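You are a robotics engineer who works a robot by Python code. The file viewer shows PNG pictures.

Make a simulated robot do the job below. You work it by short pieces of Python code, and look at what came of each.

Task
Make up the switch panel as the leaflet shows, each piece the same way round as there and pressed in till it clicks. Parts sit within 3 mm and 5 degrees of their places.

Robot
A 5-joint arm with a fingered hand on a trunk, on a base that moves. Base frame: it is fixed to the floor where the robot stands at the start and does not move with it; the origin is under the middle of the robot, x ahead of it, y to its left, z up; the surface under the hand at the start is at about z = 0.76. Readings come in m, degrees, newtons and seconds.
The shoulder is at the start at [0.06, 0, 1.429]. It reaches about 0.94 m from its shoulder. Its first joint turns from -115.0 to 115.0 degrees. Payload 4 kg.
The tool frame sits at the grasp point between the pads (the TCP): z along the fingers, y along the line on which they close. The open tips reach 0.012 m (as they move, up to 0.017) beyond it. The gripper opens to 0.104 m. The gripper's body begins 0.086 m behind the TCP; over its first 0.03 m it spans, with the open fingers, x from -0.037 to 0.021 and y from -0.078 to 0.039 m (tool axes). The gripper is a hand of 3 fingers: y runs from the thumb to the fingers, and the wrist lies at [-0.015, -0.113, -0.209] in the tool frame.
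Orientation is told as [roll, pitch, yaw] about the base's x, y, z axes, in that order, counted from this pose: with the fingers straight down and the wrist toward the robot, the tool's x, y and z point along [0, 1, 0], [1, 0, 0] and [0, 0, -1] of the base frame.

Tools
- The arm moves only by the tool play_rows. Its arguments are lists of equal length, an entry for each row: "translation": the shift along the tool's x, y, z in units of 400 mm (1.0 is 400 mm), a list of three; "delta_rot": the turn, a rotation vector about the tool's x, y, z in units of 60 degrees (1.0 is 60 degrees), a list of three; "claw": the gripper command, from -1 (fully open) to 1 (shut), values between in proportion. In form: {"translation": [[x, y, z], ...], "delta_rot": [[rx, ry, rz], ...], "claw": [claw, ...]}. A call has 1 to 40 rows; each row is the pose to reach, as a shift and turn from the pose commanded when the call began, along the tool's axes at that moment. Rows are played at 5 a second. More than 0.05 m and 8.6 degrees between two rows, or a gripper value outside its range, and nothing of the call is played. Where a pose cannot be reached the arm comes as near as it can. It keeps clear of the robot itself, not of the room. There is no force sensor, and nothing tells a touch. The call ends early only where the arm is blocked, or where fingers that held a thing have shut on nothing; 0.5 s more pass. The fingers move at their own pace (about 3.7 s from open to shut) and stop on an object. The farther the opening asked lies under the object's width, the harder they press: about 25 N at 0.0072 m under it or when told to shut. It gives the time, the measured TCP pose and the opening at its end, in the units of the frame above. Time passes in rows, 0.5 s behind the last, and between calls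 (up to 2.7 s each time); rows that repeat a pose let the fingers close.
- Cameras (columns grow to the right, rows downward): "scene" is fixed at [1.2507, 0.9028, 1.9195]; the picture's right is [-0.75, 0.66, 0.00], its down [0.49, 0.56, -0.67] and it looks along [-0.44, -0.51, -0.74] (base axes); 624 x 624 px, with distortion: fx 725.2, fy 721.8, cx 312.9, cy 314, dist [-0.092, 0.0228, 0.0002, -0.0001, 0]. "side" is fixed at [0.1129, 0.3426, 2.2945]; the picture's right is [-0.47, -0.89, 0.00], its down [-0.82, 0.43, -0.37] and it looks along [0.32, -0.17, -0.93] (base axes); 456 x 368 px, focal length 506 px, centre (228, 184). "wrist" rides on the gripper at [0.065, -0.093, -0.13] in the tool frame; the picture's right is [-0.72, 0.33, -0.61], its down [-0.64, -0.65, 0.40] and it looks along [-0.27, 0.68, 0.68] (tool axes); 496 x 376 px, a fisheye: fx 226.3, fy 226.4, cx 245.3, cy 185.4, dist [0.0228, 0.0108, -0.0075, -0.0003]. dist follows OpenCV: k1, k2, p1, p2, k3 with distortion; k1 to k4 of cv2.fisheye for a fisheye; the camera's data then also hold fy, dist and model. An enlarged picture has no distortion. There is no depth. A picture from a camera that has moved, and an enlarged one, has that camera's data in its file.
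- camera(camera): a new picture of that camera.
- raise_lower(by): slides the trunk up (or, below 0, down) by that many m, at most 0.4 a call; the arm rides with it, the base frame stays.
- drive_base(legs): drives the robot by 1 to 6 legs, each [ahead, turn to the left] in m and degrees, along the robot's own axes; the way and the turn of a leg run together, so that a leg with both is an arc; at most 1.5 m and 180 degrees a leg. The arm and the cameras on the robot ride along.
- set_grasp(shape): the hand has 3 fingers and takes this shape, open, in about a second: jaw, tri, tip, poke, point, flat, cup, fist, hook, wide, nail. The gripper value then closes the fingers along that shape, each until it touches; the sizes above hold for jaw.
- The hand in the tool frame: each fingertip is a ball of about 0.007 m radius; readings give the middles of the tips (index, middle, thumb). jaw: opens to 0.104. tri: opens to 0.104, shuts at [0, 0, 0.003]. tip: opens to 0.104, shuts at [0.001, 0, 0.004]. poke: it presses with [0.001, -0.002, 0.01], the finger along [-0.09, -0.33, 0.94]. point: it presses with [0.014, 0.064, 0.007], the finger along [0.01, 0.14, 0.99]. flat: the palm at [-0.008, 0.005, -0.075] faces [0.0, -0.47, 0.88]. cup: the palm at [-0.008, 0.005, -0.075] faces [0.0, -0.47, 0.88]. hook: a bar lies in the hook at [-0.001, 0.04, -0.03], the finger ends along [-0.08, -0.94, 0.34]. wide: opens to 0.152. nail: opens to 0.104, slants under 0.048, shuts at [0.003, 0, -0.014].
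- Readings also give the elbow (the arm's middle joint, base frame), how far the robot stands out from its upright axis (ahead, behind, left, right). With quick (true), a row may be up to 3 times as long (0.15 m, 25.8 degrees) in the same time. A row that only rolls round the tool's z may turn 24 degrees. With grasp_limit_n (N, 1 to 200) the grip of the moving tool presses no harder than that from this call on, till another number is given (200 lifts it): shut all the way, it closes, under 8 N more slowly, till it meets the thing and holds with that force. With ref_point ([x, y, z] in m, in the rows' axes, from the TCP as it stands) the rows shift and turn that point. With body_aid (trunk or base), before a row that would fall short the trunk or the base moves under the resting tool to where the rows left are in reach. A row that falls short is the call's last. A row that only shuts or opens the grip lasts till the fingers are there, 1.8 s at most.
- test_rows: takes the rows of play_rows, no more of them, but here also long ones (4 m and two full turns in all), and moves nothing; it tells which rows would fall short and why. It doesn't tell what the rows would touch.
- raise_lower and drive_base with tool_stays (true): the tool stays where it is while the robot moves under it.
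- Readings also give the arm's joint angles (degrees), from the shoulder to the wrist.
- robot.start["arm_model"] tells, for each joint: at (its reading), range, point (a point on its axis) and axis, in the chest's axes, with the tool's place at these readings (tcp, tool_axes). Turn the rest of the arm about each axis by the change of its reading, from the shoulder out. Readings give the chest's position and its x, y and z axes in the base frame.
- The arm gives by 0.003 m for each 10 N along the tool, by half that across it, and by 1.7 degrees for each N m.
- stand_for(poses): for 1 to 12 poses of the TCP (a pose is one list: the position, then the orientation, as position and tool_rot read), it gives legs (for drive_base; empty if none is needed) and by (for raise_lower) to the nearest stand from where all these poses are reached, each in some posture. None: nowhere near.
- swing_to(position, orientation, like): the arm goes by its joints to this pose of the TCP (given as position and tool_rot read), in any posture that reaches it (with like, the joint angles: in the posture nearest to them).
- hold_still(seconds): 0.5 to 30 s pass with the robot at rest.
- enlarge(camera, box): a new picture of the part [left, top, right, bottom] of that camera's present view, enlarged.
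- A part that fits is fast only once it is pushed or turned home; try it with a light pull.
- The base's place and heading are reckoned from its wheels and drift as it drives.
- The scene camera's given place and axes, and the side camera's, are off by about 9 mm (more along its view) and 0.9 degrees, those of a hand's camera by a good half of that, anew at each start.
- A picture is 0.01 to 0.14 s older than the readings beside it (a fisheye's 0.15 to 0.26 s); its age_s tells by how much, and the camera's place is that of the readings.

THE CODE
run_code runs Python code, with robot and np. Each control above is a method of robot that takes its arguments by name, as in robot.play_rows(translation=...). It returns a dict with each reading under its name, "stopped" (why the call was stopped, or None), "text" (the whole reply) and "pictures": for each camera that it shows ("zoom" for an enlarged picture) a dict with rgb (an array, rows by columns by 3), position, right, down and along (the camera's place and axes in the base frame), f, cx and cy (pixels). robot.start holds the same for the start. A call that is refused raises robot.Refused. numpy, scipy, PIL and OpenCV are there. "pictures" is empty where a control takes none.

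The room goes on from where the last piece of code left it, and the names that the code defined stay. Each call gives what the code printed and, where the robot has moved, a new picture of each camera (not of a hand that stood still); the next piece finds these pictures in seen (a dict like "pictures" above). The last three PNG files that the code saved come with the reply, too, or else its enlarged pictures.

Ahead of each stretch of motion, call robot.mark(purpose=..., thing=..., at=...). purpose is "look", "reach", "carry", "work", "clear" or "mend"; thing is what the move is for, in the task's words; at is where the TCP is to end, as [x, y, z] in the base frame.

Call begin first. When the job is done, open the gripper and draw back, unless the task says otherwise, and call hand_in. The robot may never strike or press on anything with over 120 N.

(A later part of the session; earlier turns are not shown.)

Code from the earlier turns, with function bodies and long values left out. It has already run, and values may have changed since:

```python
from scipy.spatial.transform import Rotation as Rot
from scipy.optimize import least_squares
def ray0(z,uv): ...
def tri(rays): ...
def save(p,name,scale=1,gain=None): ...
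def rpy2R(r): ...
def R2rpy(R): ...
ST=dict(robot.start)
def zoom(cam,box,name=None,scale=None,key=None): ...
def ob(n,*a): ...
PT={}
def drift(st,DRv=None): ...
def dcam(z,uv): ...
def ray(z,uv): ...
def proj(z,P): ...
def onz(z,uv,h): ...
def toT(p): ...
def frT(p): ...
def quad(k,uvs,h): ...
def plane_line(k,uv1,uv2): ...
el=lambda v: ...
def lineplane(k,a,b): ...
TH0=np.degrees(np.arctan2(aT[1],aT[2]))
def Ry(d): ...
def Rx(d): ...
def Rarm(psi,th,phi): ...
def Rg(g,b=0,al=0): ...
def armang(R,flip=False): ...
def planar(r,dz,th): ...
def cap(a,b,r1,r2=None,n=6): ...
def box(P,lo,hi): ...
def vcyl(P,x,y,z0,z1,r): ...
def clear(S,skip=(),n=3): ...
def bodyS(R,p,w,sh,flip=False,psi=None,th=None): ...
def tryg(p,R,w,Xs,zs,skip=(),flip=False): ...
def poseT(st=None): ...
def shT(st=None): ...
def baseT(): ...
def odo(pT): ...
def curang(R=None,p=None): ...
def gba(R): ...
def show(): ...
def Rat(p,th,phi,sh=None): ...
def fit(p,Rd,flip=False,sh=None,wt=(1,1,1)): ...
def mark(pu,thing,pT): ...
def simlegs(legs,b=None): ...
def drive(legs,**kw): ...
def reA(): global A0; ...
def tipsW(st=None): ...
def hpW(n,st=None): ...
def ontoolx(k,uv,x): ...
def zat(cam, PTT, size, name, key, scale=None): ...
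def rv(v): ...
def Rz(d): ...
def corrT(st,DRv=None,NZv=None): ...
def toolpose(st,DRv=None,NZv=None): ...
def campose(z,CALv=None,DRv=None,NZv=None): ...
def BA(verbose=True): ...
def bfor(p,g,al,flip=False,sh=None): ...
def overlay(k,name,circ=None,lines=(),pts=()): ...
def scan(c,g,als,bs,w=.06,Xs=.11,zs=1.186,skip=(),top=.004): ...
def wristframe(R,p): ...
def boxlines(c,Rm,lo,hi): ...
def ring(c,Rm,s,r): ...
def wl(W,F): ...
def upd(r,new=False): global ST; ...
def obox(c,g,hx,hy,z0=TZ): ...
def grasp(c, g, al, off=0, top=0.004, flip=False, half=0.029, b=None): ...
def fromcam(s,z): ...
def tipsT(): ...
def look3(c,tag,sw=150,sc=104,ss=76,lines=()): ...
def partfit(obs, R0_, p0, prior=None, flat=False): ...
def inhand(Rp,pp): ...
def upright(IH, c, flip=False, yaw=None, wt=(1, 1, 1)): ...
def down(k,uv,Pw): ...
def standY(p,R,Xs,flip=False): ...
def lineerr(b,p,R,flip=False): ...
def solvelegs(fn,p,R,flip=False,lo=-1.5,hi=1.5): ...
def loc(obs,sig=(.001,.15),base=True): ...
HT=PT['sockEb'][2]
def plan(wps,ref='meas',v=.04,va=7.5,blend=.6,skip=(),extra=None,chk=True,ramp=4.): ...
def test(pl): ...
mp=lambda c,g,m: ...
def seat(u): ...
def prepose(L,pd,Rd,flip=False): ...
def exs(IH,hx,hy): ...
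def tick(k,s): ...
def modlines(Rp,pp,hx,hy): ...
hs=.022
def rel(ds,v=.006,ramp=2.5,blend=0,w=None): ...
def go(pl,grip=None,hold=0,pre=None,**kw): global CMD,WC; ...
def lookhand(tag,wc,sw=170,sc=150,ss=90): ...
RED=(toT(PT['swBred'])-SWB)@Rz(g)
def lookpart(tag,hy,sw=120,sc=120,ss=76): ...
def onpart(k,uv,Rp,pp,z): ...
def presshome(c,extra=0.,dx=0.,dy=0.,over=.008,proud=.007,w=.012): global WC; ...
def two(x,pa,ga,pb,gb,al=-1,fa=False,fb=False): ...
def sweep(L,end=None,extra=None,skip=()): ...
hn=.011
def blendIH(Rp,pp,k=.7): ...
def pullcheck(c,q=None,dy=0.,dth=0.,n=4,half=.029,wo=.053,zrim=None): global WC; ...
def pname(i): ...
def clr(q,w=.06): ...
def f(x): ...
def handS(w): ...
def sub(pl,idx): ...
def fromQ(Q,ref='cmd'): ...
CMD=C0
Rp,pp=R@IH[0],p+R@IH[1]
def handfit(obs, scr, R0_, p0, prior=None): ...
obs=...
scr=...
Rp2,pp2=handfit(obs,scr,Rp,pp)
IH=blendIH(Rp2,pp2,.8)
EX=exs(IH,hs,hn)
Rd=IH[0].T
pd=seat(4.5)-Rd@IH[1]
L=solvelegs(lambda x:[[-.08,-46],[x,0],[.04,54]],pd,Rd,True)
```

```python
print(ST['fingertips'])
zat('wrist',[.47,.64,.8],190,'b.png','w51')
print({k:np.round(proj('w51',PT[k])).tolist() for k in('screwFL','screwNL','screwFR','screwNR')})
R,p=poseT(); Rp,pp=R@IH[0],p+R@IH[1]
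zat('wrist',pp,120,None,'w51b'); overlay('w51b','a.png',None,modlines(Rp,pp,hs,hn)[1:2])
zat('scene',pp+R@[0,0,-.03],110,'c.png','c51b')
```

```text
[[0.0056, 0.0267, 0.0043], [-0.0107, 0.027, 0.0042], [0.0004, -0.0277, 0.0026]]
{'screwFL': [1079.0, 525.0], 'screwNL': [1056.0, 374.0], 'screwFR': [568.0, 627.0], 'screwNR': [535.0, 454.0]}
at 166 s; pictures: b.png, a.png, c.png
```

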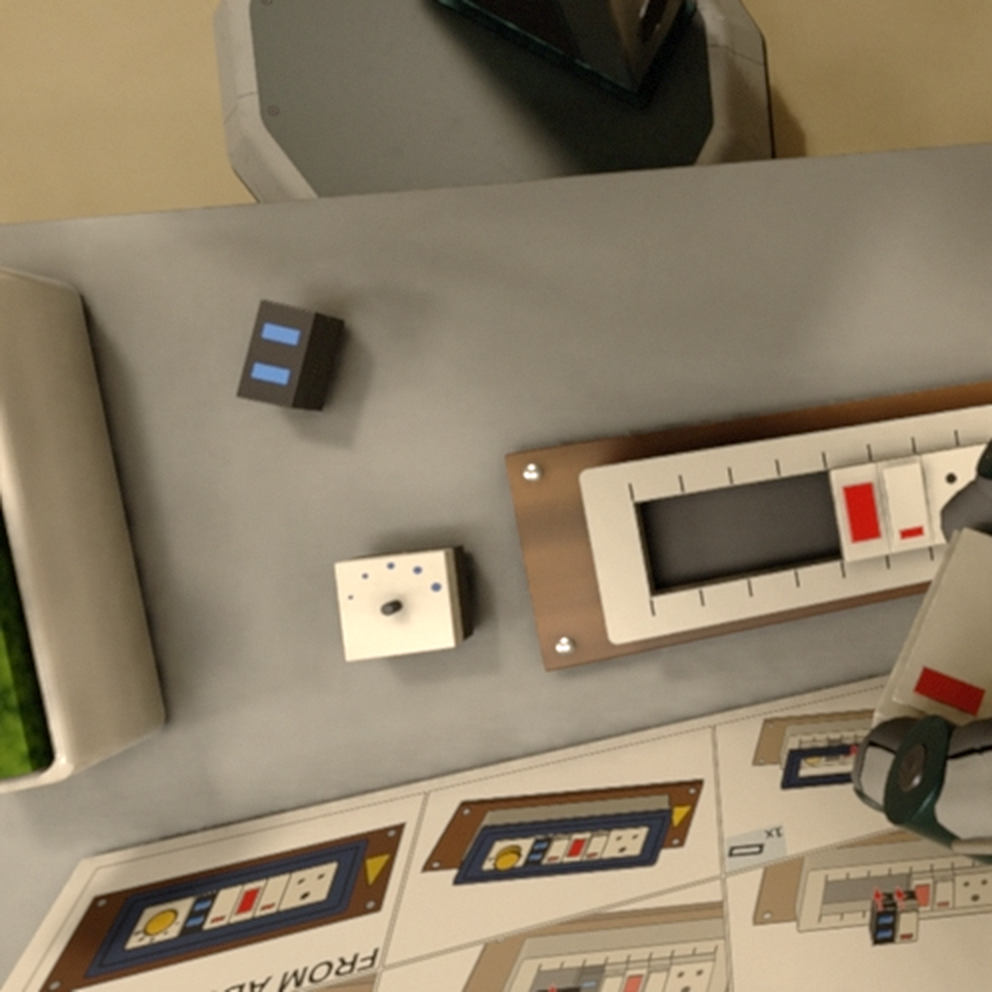

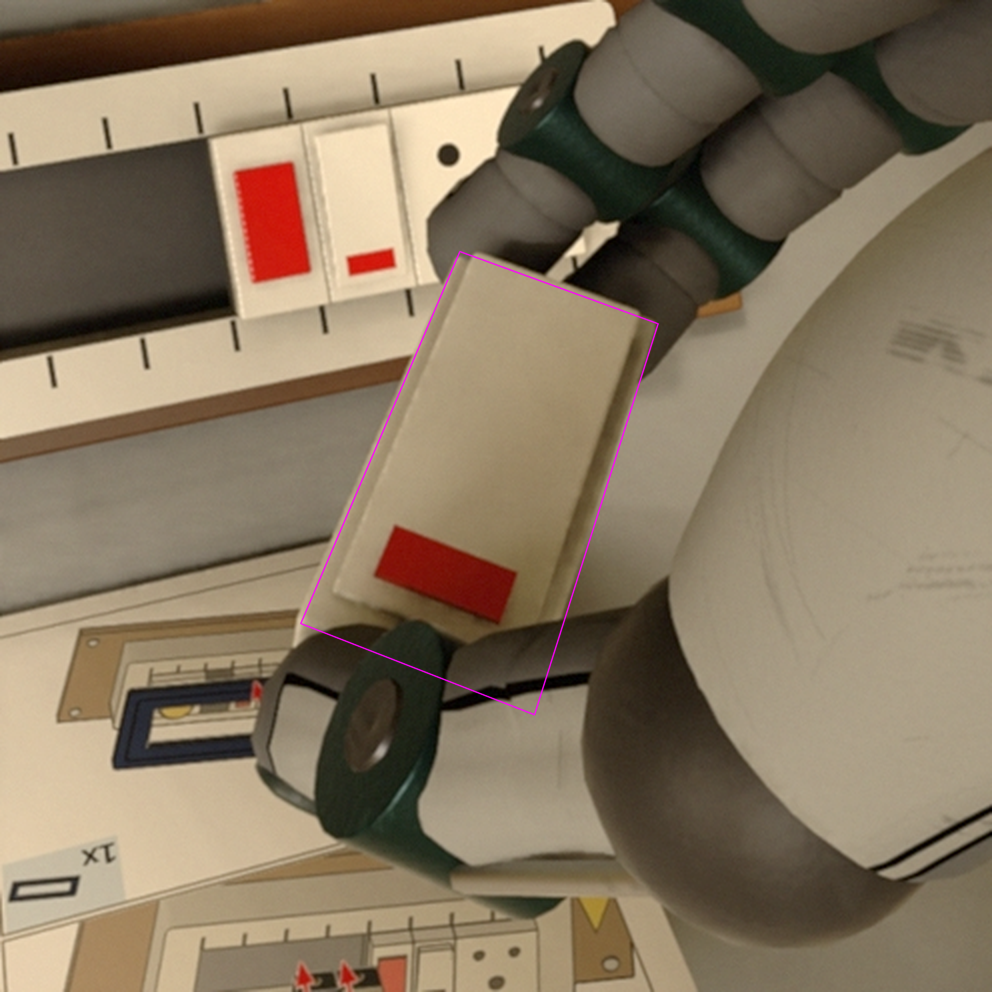

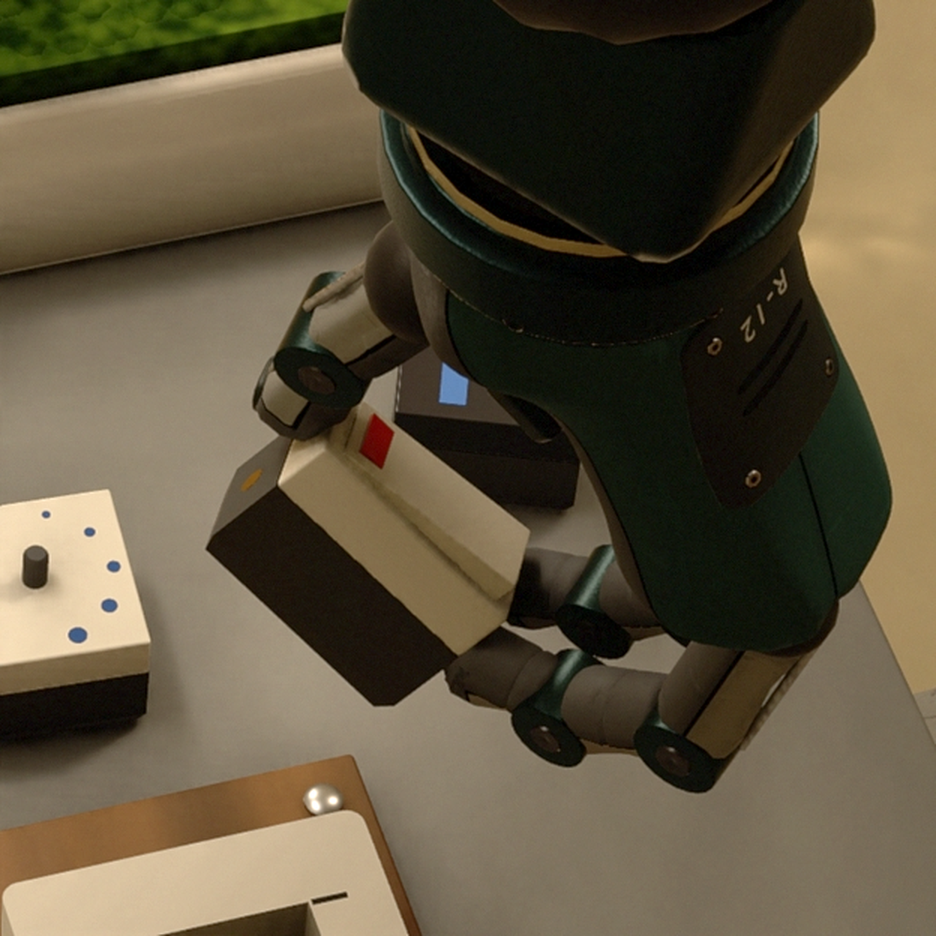

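```python
loc([('w51',(564,646),'screwFR'),('w51',(531,472),'screwNR'),('w51',(270.5,374),[.3894,.5114,.7915]),('w51',(280.5,334),[.3727,.5183,.7915]),('w51',(436,587),[.4955,.5594,.7915]),
 ('w51b',(236,336),tick(4,'F')),('w51b',(198.5,118),tick(4,'N')),('w51b',(460.5,74),tick(1,'N')),
 ('c51b',(830,367),'sc1'),('c51b',(753,479),'sc3'),('c51b',(714,346),'sc4')])
R,p=poseT(); Rp,pp=R@IH[0],p+R@IH[1]
obs=[('w51b',(446.5,574),RED),('w51b',(656,329),(-hs,hn,0)),
 ('c51b',(376,441),RED),('c51b',(278,485),(hs,hn,-.012)),('c51b',(458,657),(-hs,hn,-.012)),('c51b',(324,447),(hs,hn,0)),('c51b',(504,623),(-hs,hn,0)),('c51b',(206,548),(.0218,.011,-.029)),('c51b',(388,708),(-.0218,.011,-.029)),('s51',(619,412),RED)]
Rp2,pp2=handfit(obs,{'c51b':[((830,367),'sc1'),((753,479),'sc3'),((714,346),'sc4')]},Rp,pp)
IH=blendIH(Rp2,pp2,.6); EX=exs(IH,hs,hn)
c=seat(4.5); pP,thP,phiP=upright(IH,c+[0,-.002,.040],flip=True,yaw=0)
pl=plan([[*(pP+[0,0,.045]),thP+2,phiP+2,.03],[*pP,thP,phiP,.03]],extra=EX,v=.035); print(test(pl)); print(np.round(pl['Q'],3))
```

```text
res [0.5 0.4 0.2 0.  0.1 0.4 0.1 0.4 0.2 0.1 0.1] drift [-0.0141  0.0072 -0.3726] nz [-0.      0.     -0.002   0.     -0.0894 -0.0004] moved [-0.0093  0.0022 -0.002 ]
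t 165.8 stop None p [0.4953 0.7425 1.0756] g,b,al [134.01   6.17 -36.44] w 0.0386 q [-70.1, 29.1, 0.0, 92.4, 0.0, 63.5, -95.0] base [  0.0292   0.5271 -34.6459] sh [0.075  0.4905 1.1859]
c51b shift [0.  0.  0.1] spread [0.1 0.  0.1]
change in part axes mm [-0.1 -0.1 -0.7] deg [ 1.95 -0.53 -0.71] res [0.7 0.3 0.3 0.6 0.4 0.5 0.5 1.  0.4 0.3]
psi 33.9 th -44.9 phi -133.2 part tiltX,tiltY,yaw [ 0.93  0.61 -1.16]
11 rows; clearance [((4, 10), 'socket'), ((19, 10), 'housing'), ((57, 10), 'plate'), ((138, 5), 'gusset')]
True
[[   0.495    0.742    1.066   -7.096  -97.103    0.03 ]
 [   0.495    0.74     1.047  -11.341 -101.145    0.03 ]
 [   0.495    0.738    1.023  -16.663 -106.212    0.03 ]
 [   0.494    0.736    0.999  -21.999 -111.293    0.03 ]
 [   0.494    0.734    0.975  -27.35  -116.388    0.03 ]
 [   0.493    0.731    0.951  -32.712 -121.494    0.03 ]
 [   0.493    0.729    0.926  -38.082 -126.609    0.03 ]
 [   0.493    0.728    0.895  -42.814 -131.142    0.03 ]
 [   0.493    0.727    0.874  -44.241 -132.539    0.03 ]
 [   0.493    0.727    0.864  -44.772 -133.066    0.03 ]
 [   0.493    0.727    0.86   -44.928 -133.222    0.03 ]]
at 166 s; pictures: scene, wrist, side
```

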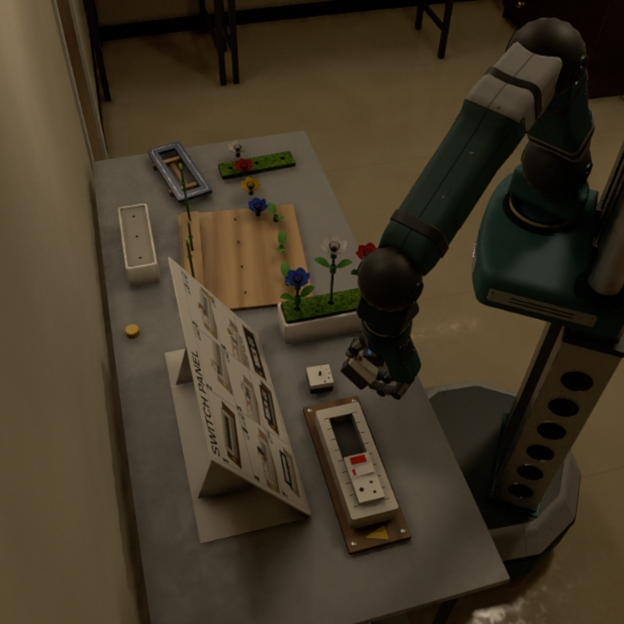

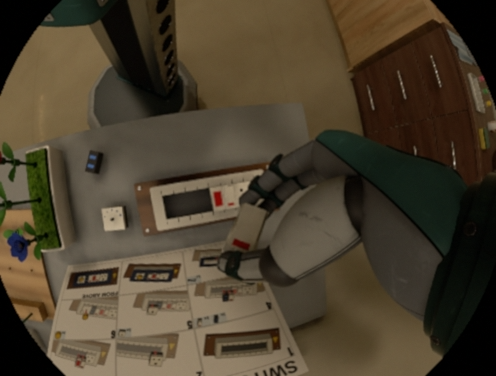

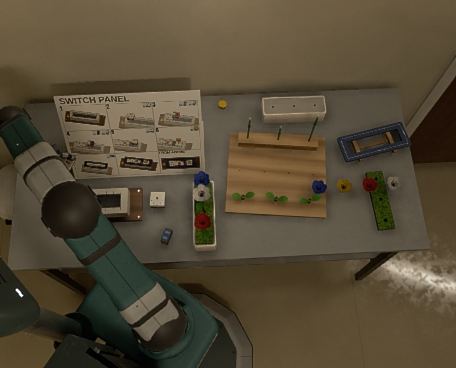

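```python
pP,thP,phiP=upright(IH,c+[0,-.002,.041],flip=True,yaw=0)
pl=plan([[*(pP+[0,0,.045]),thP+2,phiP+2,.03],[*pP,thP,phiP,.03]],extra=EX,v=.035)
go(pl,hold=1); lookpart('52',hn,sw=150)
```

```text
psi 33.9 th -44.9 phi -133.2 part tiltX,tiltY,yaw [ 0.93  0.61 -1.16]
11 rows; clearance [((4, 10), 'socket'), ((20, 10), 'housing'), ((58, 10), 'plate'), ((138, 5), 'gusset')]
t 168.3 stop None p [0.4922 0.7268 0.8602] g,b,al [178.16  31.09  -2.31] w 0.0386 q [-68.6, 75.4, 0.0, 54.3, 0.0, 95.3, -133.2] base [  0.0292   0.5271 -34.6459] sh [0.0751 0.4906 1.1859]
err mm [-0.5 -0.6 -1.1] deg [-0.09 -0.02 -0.09]
ticks [(1, 'F', [953, 943]), (1, 'N', [976, 575]), (2, 'F', [796, 882]), (2, 'N', [845, 528]), (3, 'F', [642, 823]), (3, 'N', [716, 482]), (4, 'F', [491, 764]), (4, 'N', [589, 436]), (5, 'F', [344, 707]), (5, 'N', [465, 391]), (6, 'F', [199, 651]), (6, 'N', [343, 347]), (7, 'F', [58, 597]), (7, 'N', [223, 304]), (8, 'N', [105, 262])]
at 168 s; pictures: scene, wrist, side, a.png, b.png, c.png
```

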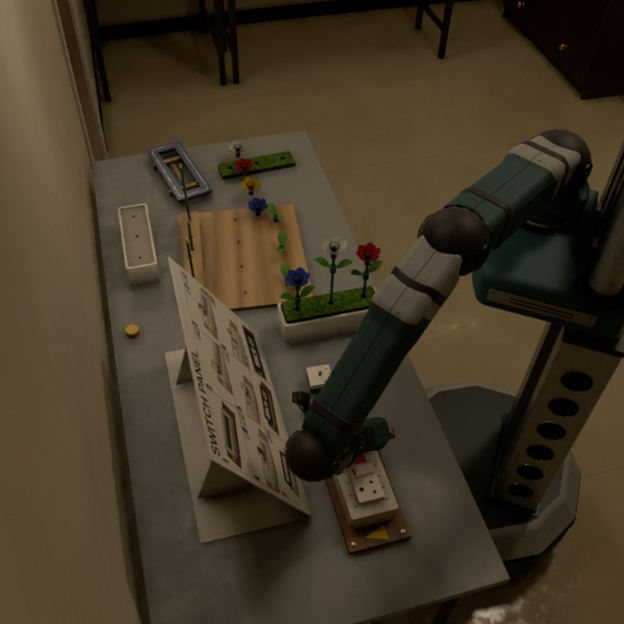

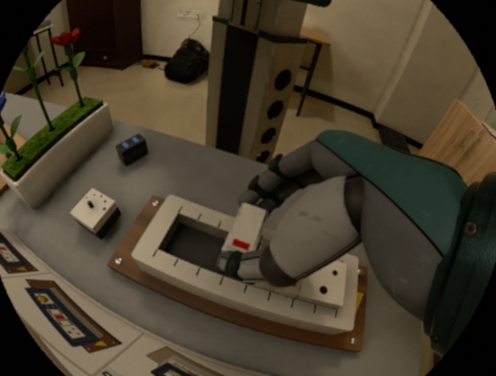

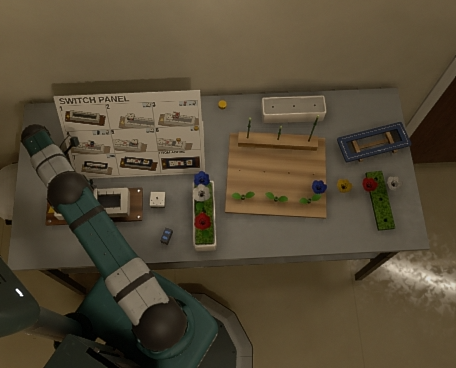

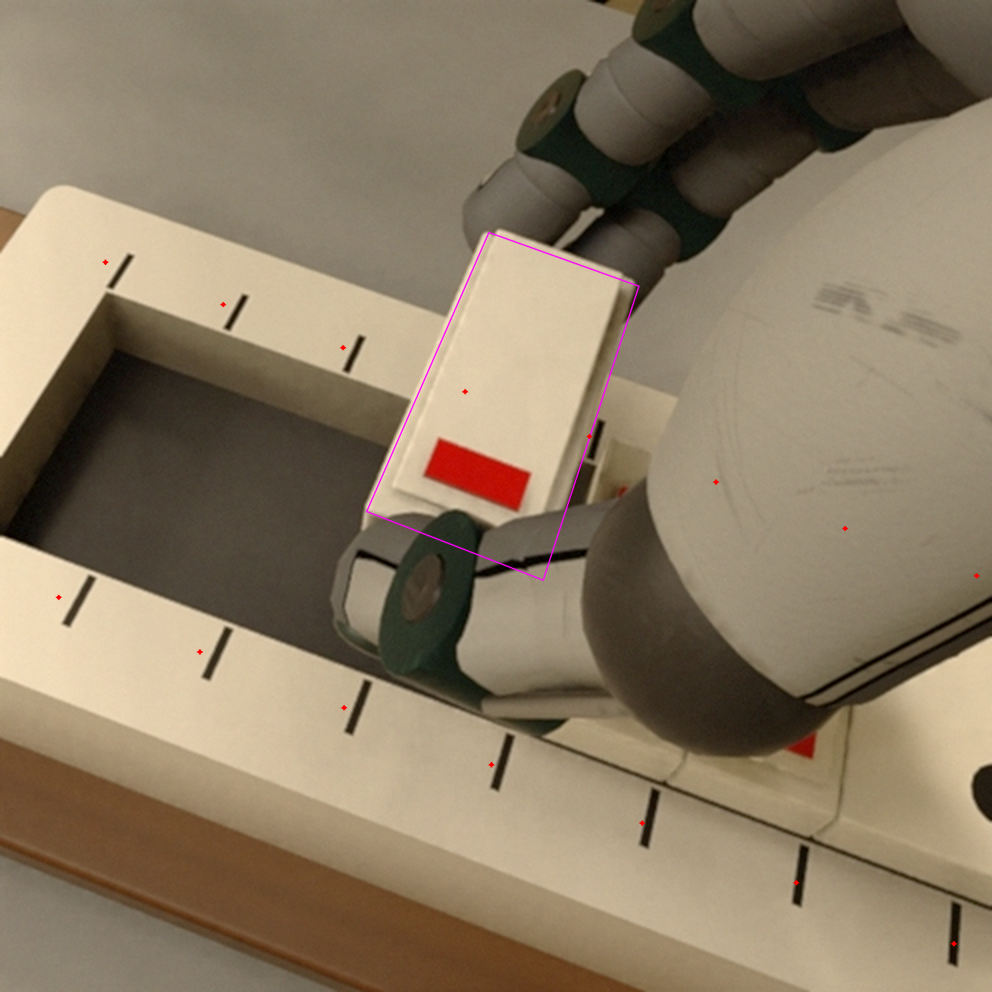

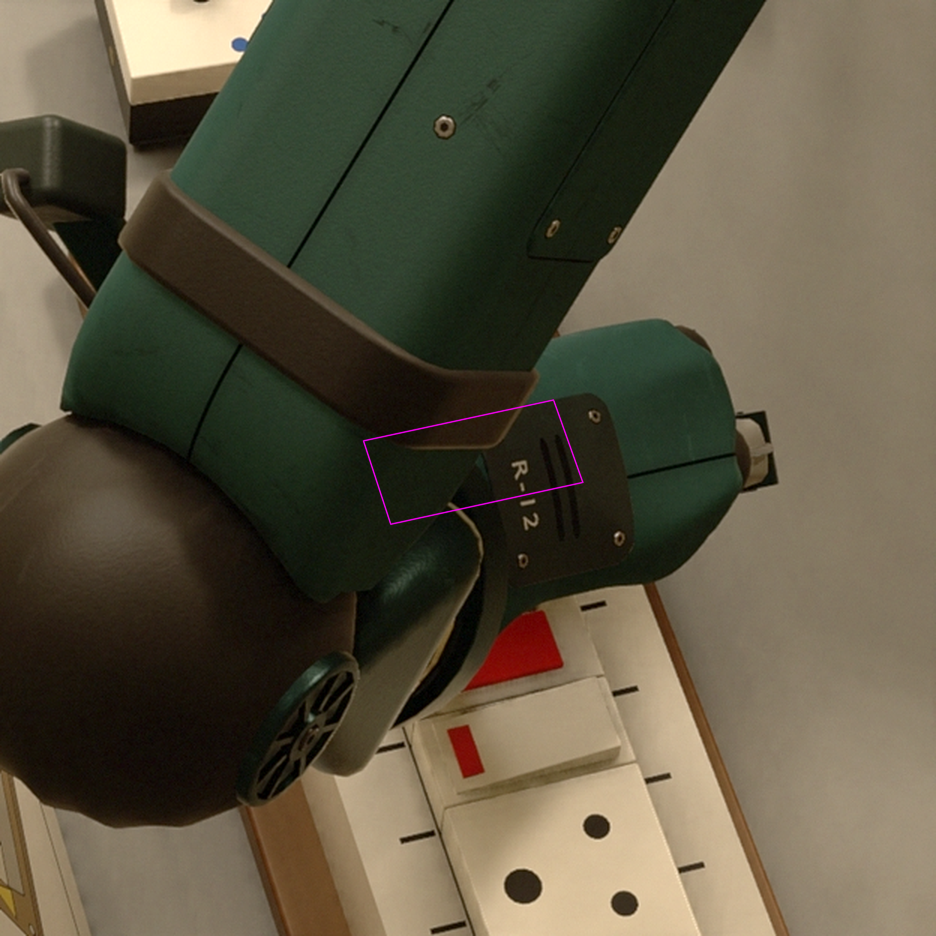

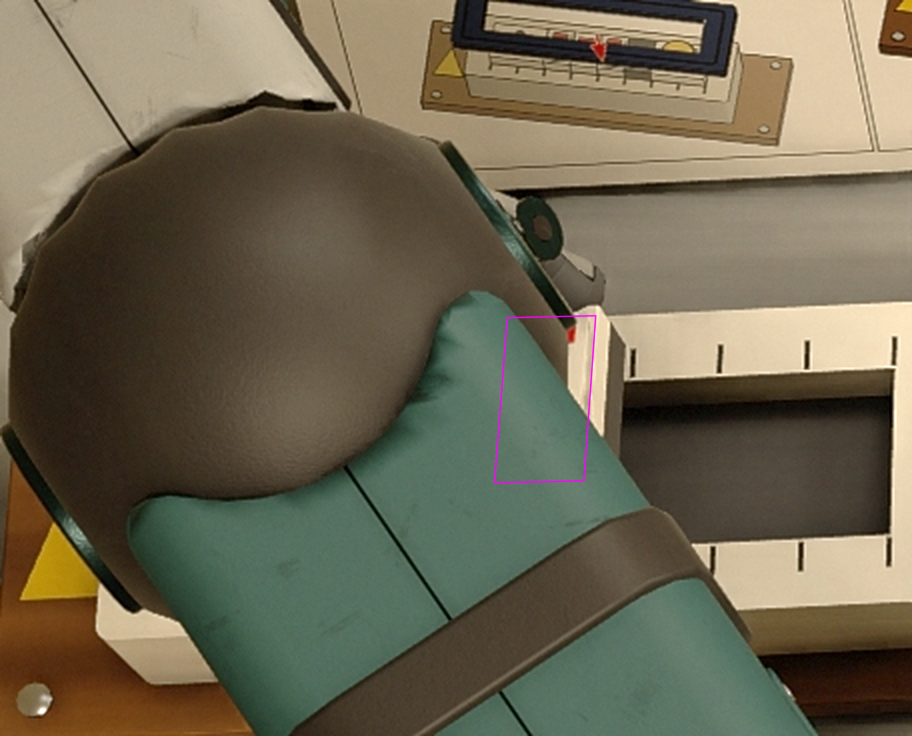

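```python
tk=[(8,'N',120.5,271.5),(7,'N',236.5,312),(6,'N',354,354),(4,'N',596,440),(7,'F',79.5,601),(6,'F',217.5,654),(5,'F',358.5,707),(4,'F',502.5,762),(3,'F',650,818),(2,'F',801,875),(1,'F',955,934)]
p_before=poseT()
loc([('w52',(u,v),tick(k,s)) for k,s,u,v in tk]+[('c52',(594,415),'sc1'),('c52',(619,538),'sc3'),('c52',(523,561),'sc4')],sig=(.002,.3),base=False)
R,p=poseT(); Rp,pp=R@IH[0],p+R@IH[1]; print('pred',pp-c,Rot.from_matrix(Rp).as_euler('zyx',degrees=True)[::-1])
obs=[('w52',(478.3,474),RED),('w52',(363,520),(hs,-hn,0)),('w52',(636,287),(-hs,hn,0)),('s52',(598,307),(hs,-hn,0)),('s52',(609,321),(hs,-hn,-.012)),('s52',(624,344),(.0218,-.011,-.029))]
Rp2,pp2=partfit(obs,Rp,pp,prior=[.001,.001,.0007,1,1,1]); print(pp2-c); print('bottom centre',pp2+Rp2@[0,0,-.032]-c); print('tips',np.round((tipsT()-pp2)*1000,1))
```

```text
res [0.  0.1 0.  0.1 0.2 0.2 0.1 0.1 0.  0.1 0.3 0.2 0.1 0.4] drift [-0.0141  0.0072 -0.3726] nz [ 0.0013 -0.0017  0.0021 -0.6311  0.0929 -0.054 ] moved [ 0.0019 -0.001   0.004 ]
t 168.3 stop None p [0.4941 0.7258 0.8642] g,b,al [178.13  31.74  -2.43] w 0.0386 q [-68.6, 75.4, 0.0, 54.3, 0.0, 95.3, -133.2] base [  0.0292   0.5271 -34.6459] sh [0.0751 0.4906 1.1859]
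pred [ 0.0014 -0.0036  0.0439] [ 0.1911  0.4847 -1.305 ]
part p [0.495  0.7273 0.8644] tiltX,tiltY,yaw [ 0.53 -0.07 -1.16] res mm [0.7 1.  0.2 0.7 0.1 0.4]
[ 0.001  -0.0039  0.0428]
bottom centre [ 0.0011 -0.0036  0.0108]
tips [[-27.7  -7.7  -2. ]
 [-27.3   6.2 -10.3]
 [ 26.8  -4.1  -1. ]]
at 168 s; pictures: none, as the robot has not moved
```

```python
IH=blendIH(Rp2,pp2,.7)
go(rel([[-.0012,.0024,-.008],[-.0012,.0026,-.0205]],v=.008,blend=.3),hold=1); lookpart('53',hn,sw=150)
```

```text
t 169.8 stop None p [0.4932 0.7291 0.8443] g,b,al [178.58  31.77  -2.29] w 0.0386 q [-69.1, 78.4, 0.0, 51.6, 0.0, 95.1, -133.2] base [  0.0292   0.5271 -34.6459] sh [0.0751 0.4905 1.1859]
err mm [ 1.8 -0.9  3.5] deg [-0.76  0.01 -0.04]
ticks [(2, 'F', [823, 844]), (2, 'N', [872, 477]), (3, 'F', [657, 780]), (3, 'N', [735, 428]), (4, 'F', [496, 718]), (4, 'N', [601, 380]), (5, 'F', [340, 657]), (5, 'N', [470, 334]), (6, 'F', [187, 598]), (6, 'N', [342, 288]), (7, 'F', [39, 540]), (7, 'N', [217, 244]), (8, 'N', [94, 200])]
at 170 s; pictures: scene, wrist, side, a.png, b.png, c.png
```

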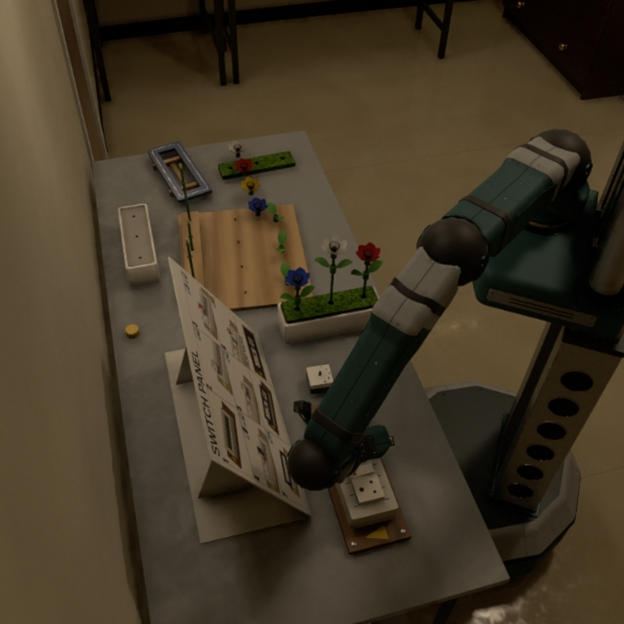

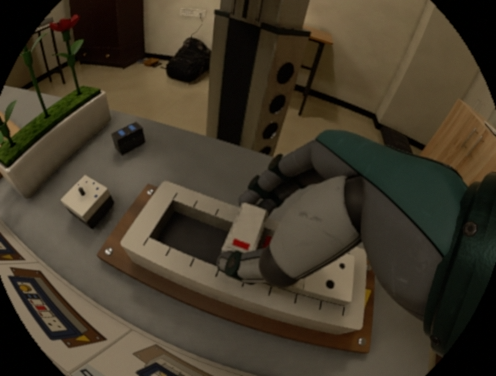

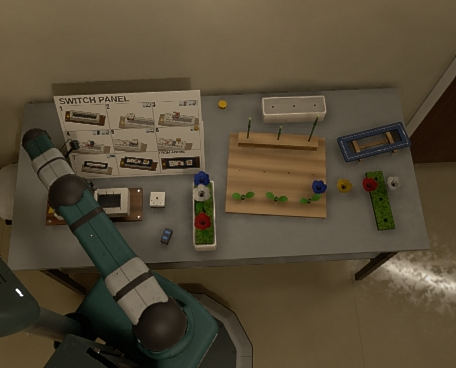

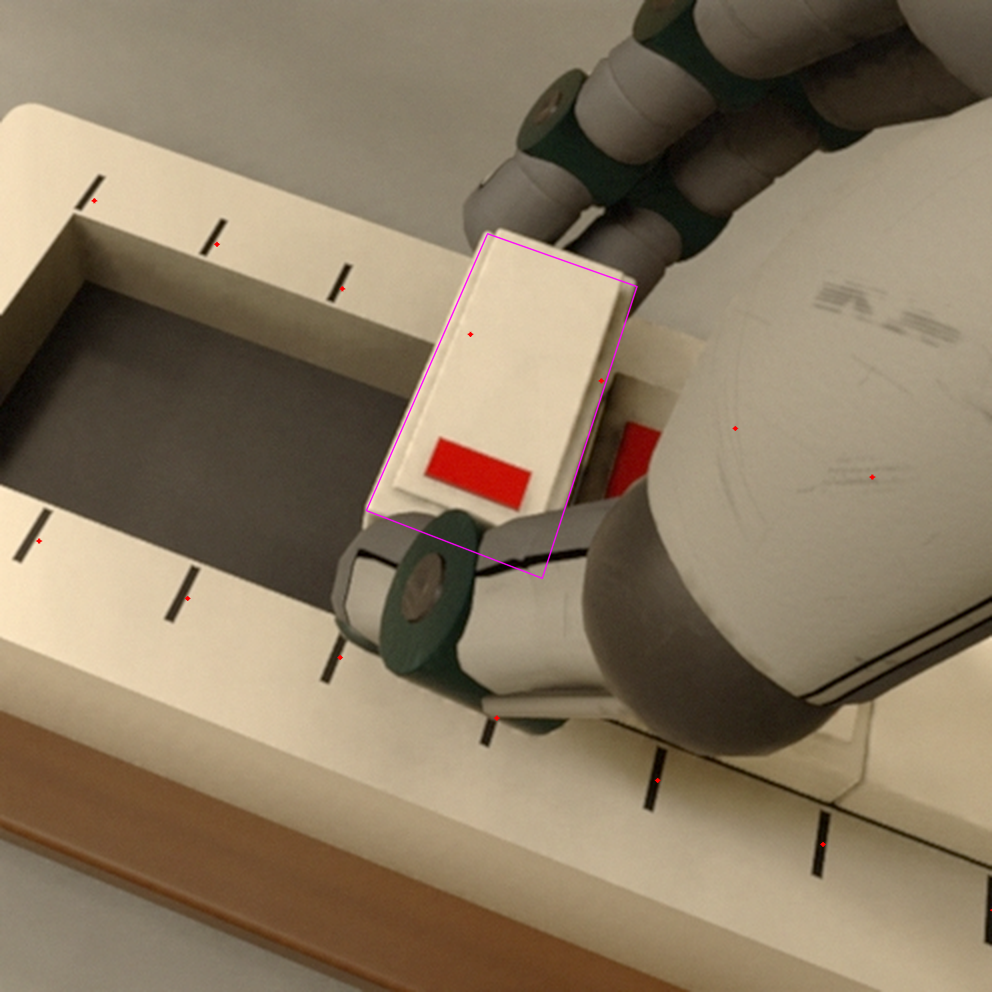

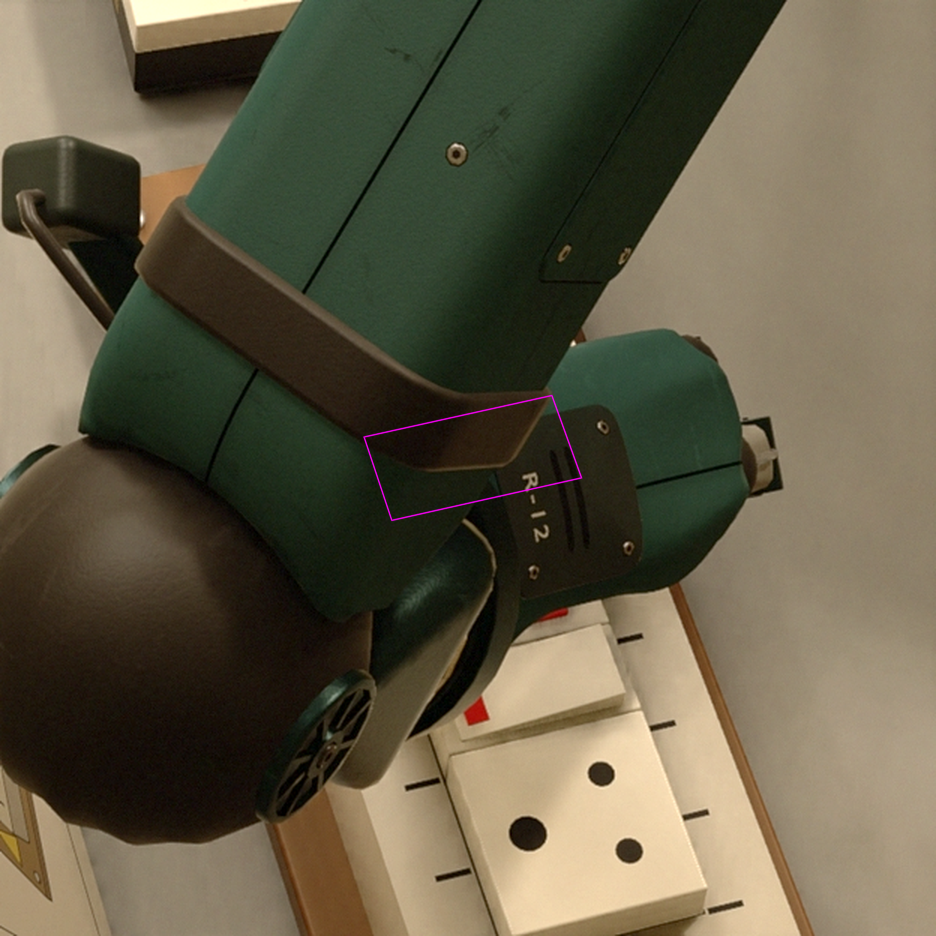

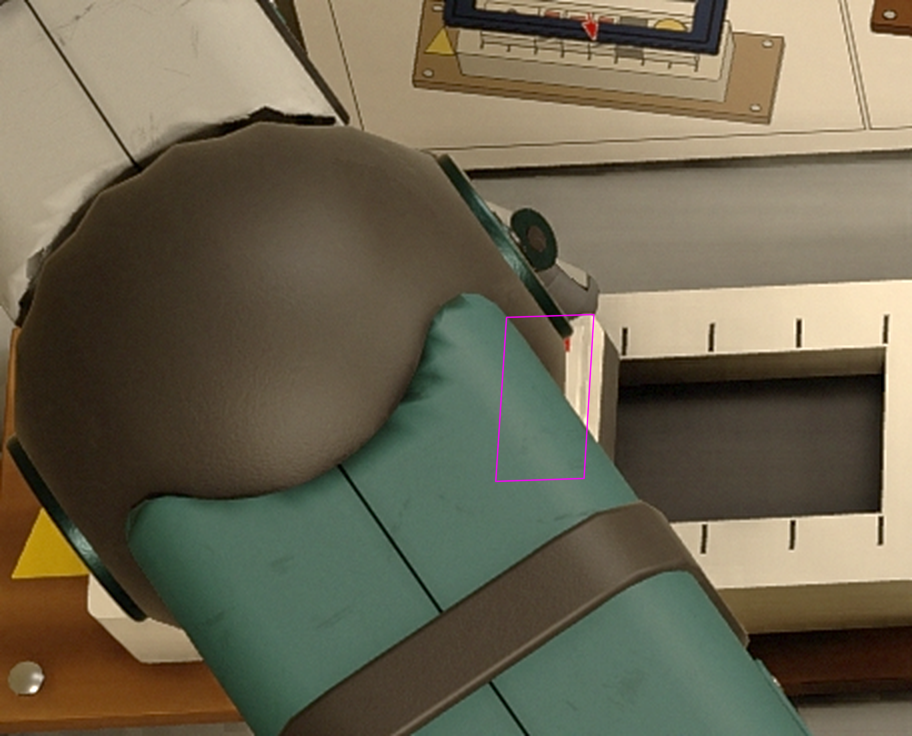

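```python
tk=[(8,'N',90.5,192),(7,'N',214,237),(6,'N',340,283),(7,'F',32.5,535),(6,'F',182.5,593.5),(3,'F',655.5,779),(2,'F',821.5,844)]
loc([('w53',(u,v),tick(k,s)) for k,s,u,v in tk]+[('c53',(603,427),'sc1'),('c53',(629,548),'sc3'),('c53',(533,572),'sc4')],sig=(.002,.3),base=False)
R,p=poseT(); Rp,pp=R@IH[0],p+R@IH[1]; print('pred',pp-c,Rot.from_matrix(Rp).as_euler('zyx',degrees=True)[::-1])
obs=[('w53',(478.8,473.5),RED),('w53',(364,520),(hs,-hn,0)),('w53',(637,287),(-hs,hn,0)),('s53',(592,315),(hs,-hn,0)),('s53',(604,331),(hs,-hn,-.012)),('s53',(618,353),(.0218,-.011,-.029))]
Rp2,pp2=partfit(obs,Rp,pp,prior=[.001,.001,.0007,1,1,1]); print(pp2-c); print('bottom centre',pp2+Rp2@[0,0,-.032]-c)
print('side ticks',[np.round(proj('s53',frT(tick(k,s))),1) for k,s in((5,'F'),(6,'F'),(6,'N'))])
```

```text
res [0.1 0.  0.1 0.  0.  0.1 0.1 0.1 0.1 0.1] drift [-0.0141  0.0072 -0.3726] nz [ 0.0009 -0.0014  0.0003 -0.1961 -0.1182  0.1033] moved [-0.0004  0.0001 -0.0017]
t 169.8 stop None p [0.4928 0.7292 0.8426] g,b,al [178.72  31.28  -2.29] w 0.0386 q [-69.1, 78.4, 0.0, 51.6, 0.0, 95.1, -133.2] base [  0.0292   0.5271 -34.6459] sh [0.0751 0.4905 1.1859]
pred [-0.0002 -0.0004  0.0215] [ 0.8824  0.2267 -0.6041]
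part p [0.4943 0.7309 0.8436] tiltX,tiltY,yaw [ 0.97 -0.5  -0.16] res mm [0.8 0.9 0.3 0.3 0.2 0.3]
[ 0.0003 -0.0004  0.022 ]
bottom centre [ 0.0006  0.0002 -0.01  ]
side ticks [array([624. , 342.1]), array([711.2, 338. ]), array([703.8, 539.3])]
at 170 s; pictures: none, as the robot has not moved
```

```python
IH=blendIH(Rp2,pp2,.5)
go(rel([[-.0003,-.0002,-.003],[-.0003,0,-.0152]],v=.006,blend=.2),hold=1); lookpart('54',hn,sw=150)
```

```text
t 171.1 stop None p [0.4924 0.7292 0.8292] g,b,al [178.67  31.4   -2.4 ] w 0.0385 q [-69.2, 80.4, 0.0, 50.0, 0.0, 94.6, -133.1] base [  0.0292   0.5271 -34.6459] sh [0.075  0.4903 1.1859]
err mm [ 1.2 -0.8  3.6] deg [-0.39 -0.1   0.04]
ticks [(2, 'F', [860, 821]), (2, 'N', [906, 436]), (3, 'F', [682, 752]), (3, 'N', [761, 384]), (4, 'F', [510, 685]), (4, 'N', [619, 334]), (5, 'F', [342, 620]), (5, 'N', [480, 284]), (6, 'F', [179, 557]), (6, 'N', [345, 236]), (7, 'F', [20, 495]), (7, 'N', [212, 189]), (8, 'N', [82, 142])]
at 171 s; pictures: scene, wrist, side, a.png, b.png, c.png
```

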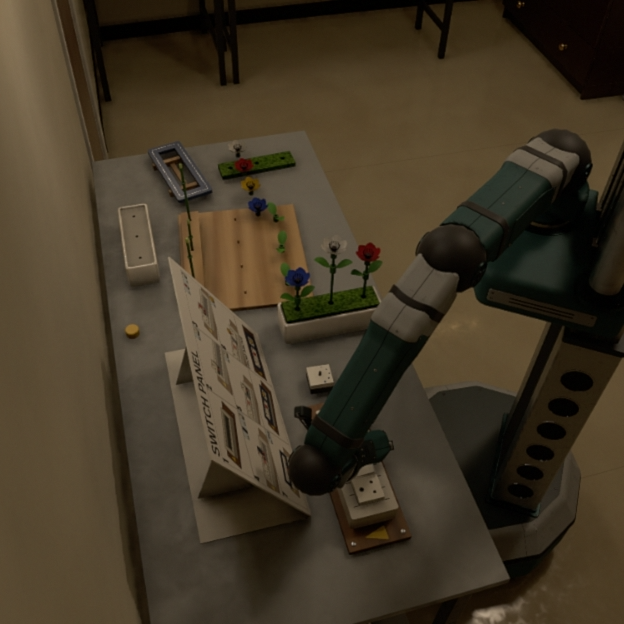

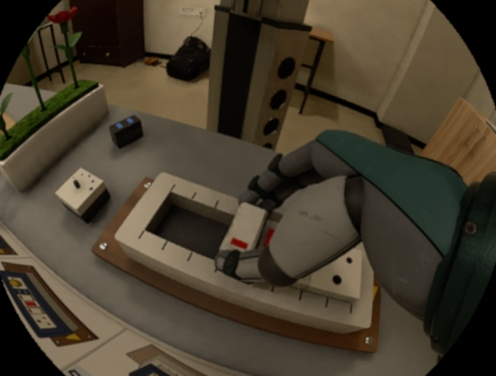

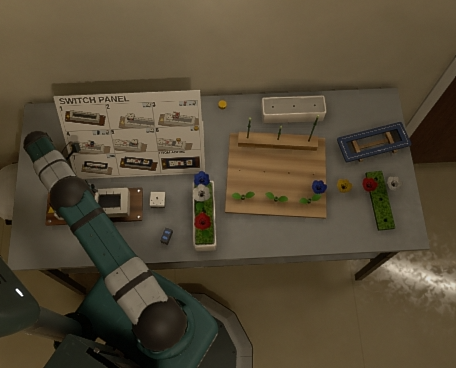

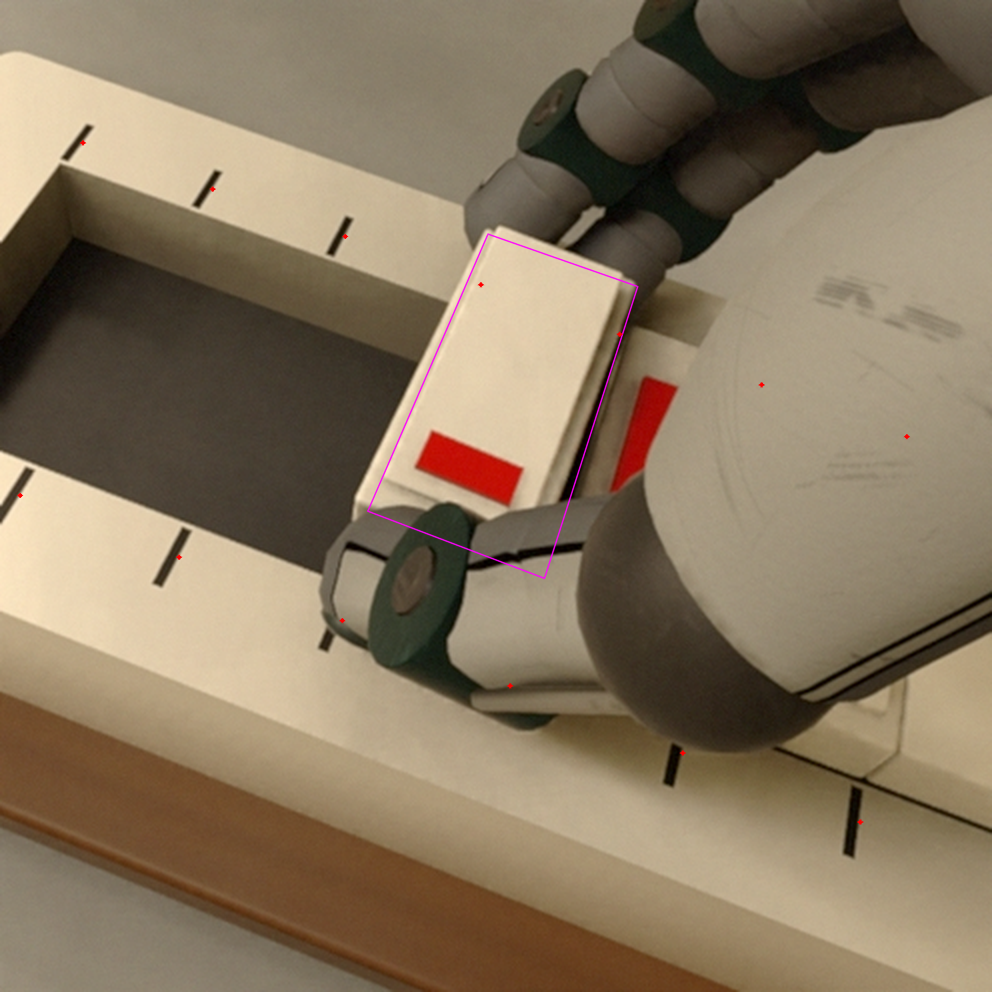

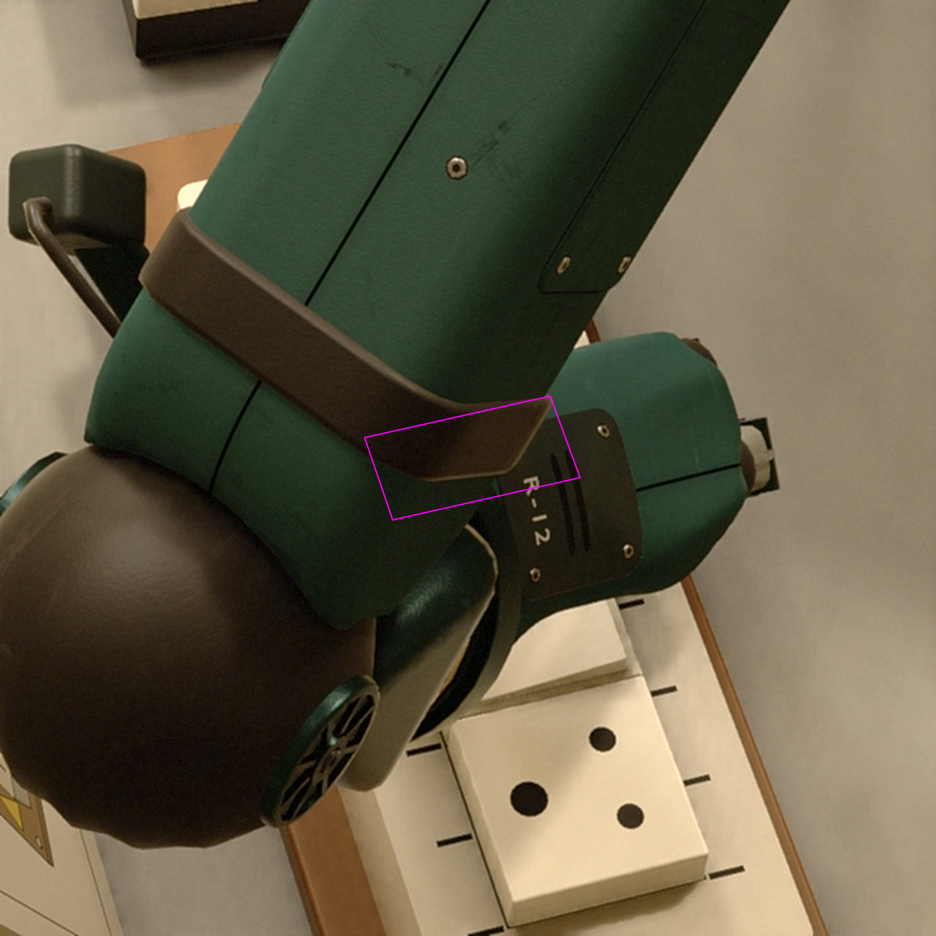

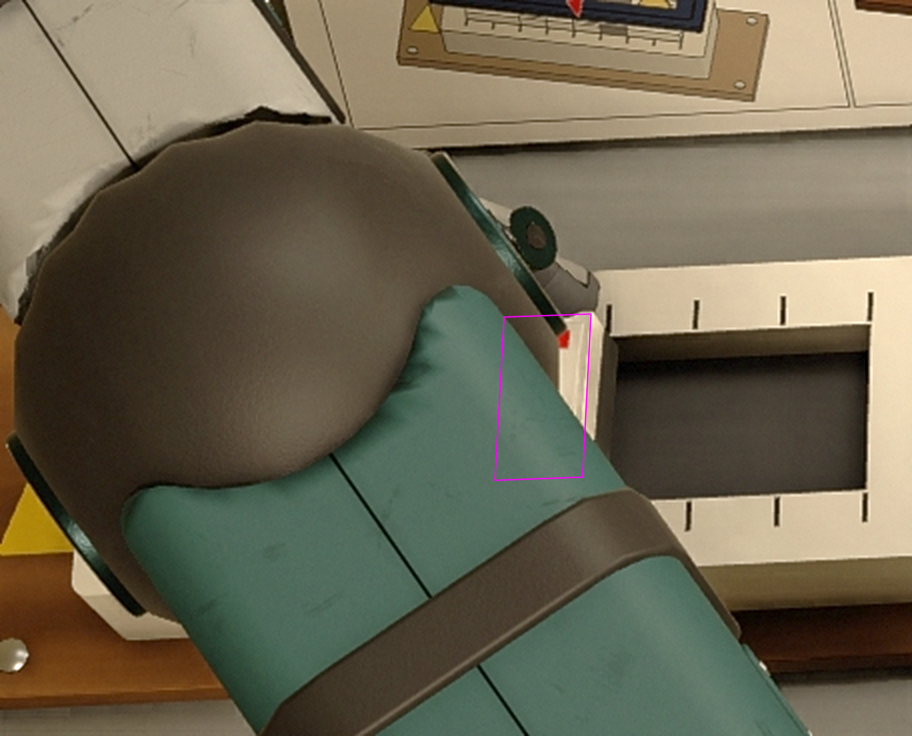

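```python
tk=[(8,'N',77.5,143),(7,'N',207.5,189),(6,'N',340.5,236),(7,'F',14.5,495),(6,'F',172,557.5),(2,'F',853,822)]
loc([('w54',(u,v),tick(k,s)) for k,s,u,v in tk]+[('c54',(603,430),'sc1'),('c54',(628,551),'sc3'),('c54',(535,575),'sc4')],sig=(.002,.3),base=False)
R,p=poseT(); Rp,pp=R@IH[0],p+R@IH[1]
obs=[('w54',(469.5,468),RED),('w54',(354,502),(hs,-hn,0)),('w54',(635,284),(-hs,hn,0)),('s54',(593,313),(hs,-hn,0)),('s54',(604,328),(hs,-hn,-.012))]
Rp2,pp2=partfit(obs,Rp,pp,prior=[.001,.001,.001,3,3,3]); print(pp2-c); print('bottom centre',pp2+Rp2@[0,0,-.032]-c, 'off',p-CMD[1],TH0)
def tipsAt(R,w): return np.array([[.0064,w/2+.007,.0035],[-.0105,w/2+.007,.004],[0,-w/2-.0075,.003]])@R.T
for ph in (-165,-170,-175):
    for t_ in (-32,-36,-40,-44):
        R,psi=Rat(c,t_,ph); tp=tipsAt(R,.012); tp[:,2]-=[.0075,.0075,.0085]; print(ph,t_,np.round(gba(R),1),np.round(tp*1000,1).tolist())
```

```text
res [0.1 0.  0.1 0.1 0.1 0.1 0.2 0.2 0.3] drift [-0.0141  0.0072 -0.3726] nz [ 0.0009 -0.0007  0.0004 -0.1647 -0.0371  0.1341] moved [-0.0003  0.0007  0.0001]
t 171.1 stop None p [0.4921 0.7299 0.8293] g,b,al [178.7   31.41  -2.31] w 0.0385 q [-69.2, 80.4, 0.0, 50.0, 0.0, 94.6, -133.1] base [  0.0292   0.5271 -34.6459] sh [0.075  0.4903 1.1859]
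part p [0.4935 0.7304 0.8309] tiltX,tiltY,yaw [ 0.95 -1.01 -1.99] res mm [0.4 0.3 0.1 0.  0.2]
[-0.0005 -0.0008  0.0094]
bottom centre [ 0.0001 -0.0003 -0.0226] off [ 0.0009 -0.0001  0.0036] 37.00270810718968
-165 -32 [-159.3    7.9   -5.8] [[-9.4, -10.9, -11.4], [-15.1, 4.8, -14.2], [13.0, 4.5, -10.1]]
-165 -36 [-159.2    8.8   -1.9] [[-9.6, -11.0, -10.4], [-15.4, 4.6, -13.5], [12.9, 4.4, -11.0]]
-165 -40 [-159.2    9.6    2. ] [[-9.8, -11.1, -9.4], [-15.8, 4.4, -12.7], [12.7, 4.3, -11.9]]
-165 -44 [-159.3   10.4    5.9] [[-9.9, -11.1, -8.4], [-16.1, 4.2, -12.0], [12.5, 4.1, -12.8]]
-170 -32 [-155.6    5.3   -5.4] [[-8.8, -11.3, -11.6], [-15.5, 4.0, -13.6], [12.6, 5.4, -10.2]]
-170 -36 [-155.6    5.9   -1.4] [[-9.0, -11.5, -10.6], [-15.9, 3.8, -12.9], [12.5, 5.3, -11.2]]
-170 -40 [-155.6    6.4    2.6] [[-9.1, -11.6, -9.7], [-16.2, 3.6, -12.1], [12.3, 5.2, -12.1]]
-170 -44 [-155.6    7.     6.5] [[-9.2, -11.6, -8.7], [-16.4, 3.5, -11.2], [12.1, 5.1, -13.0]]
-175 -32 [-152.     2.7   -5.1] [[-8.1, -11.7, -11.8], [-15.9, 3.2, -13.1], [12.2, 6.3, -10.3]]
-175 -36 [-151.9    2.9   -1.1] [[-8.3, -11.9, -10.9], [-16.2, 3.0, -12.3], [12.0, 6.2, -11.2]]
-175 -40 [-151.9    3.2    2.9] [[-8.5, -12.0, -10.0], [-16.5, 2.8, -11.4], [11.8, 6.1, -12.2]]
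-175 -44 [-152.     3.5    6.9] [[-8.6, -12.1, -9.0], [-16.7, 2.7, -10.5], [11.6, 6.0, -13.1]]
at 171 s; pictures: none, as the robot has not moved
```

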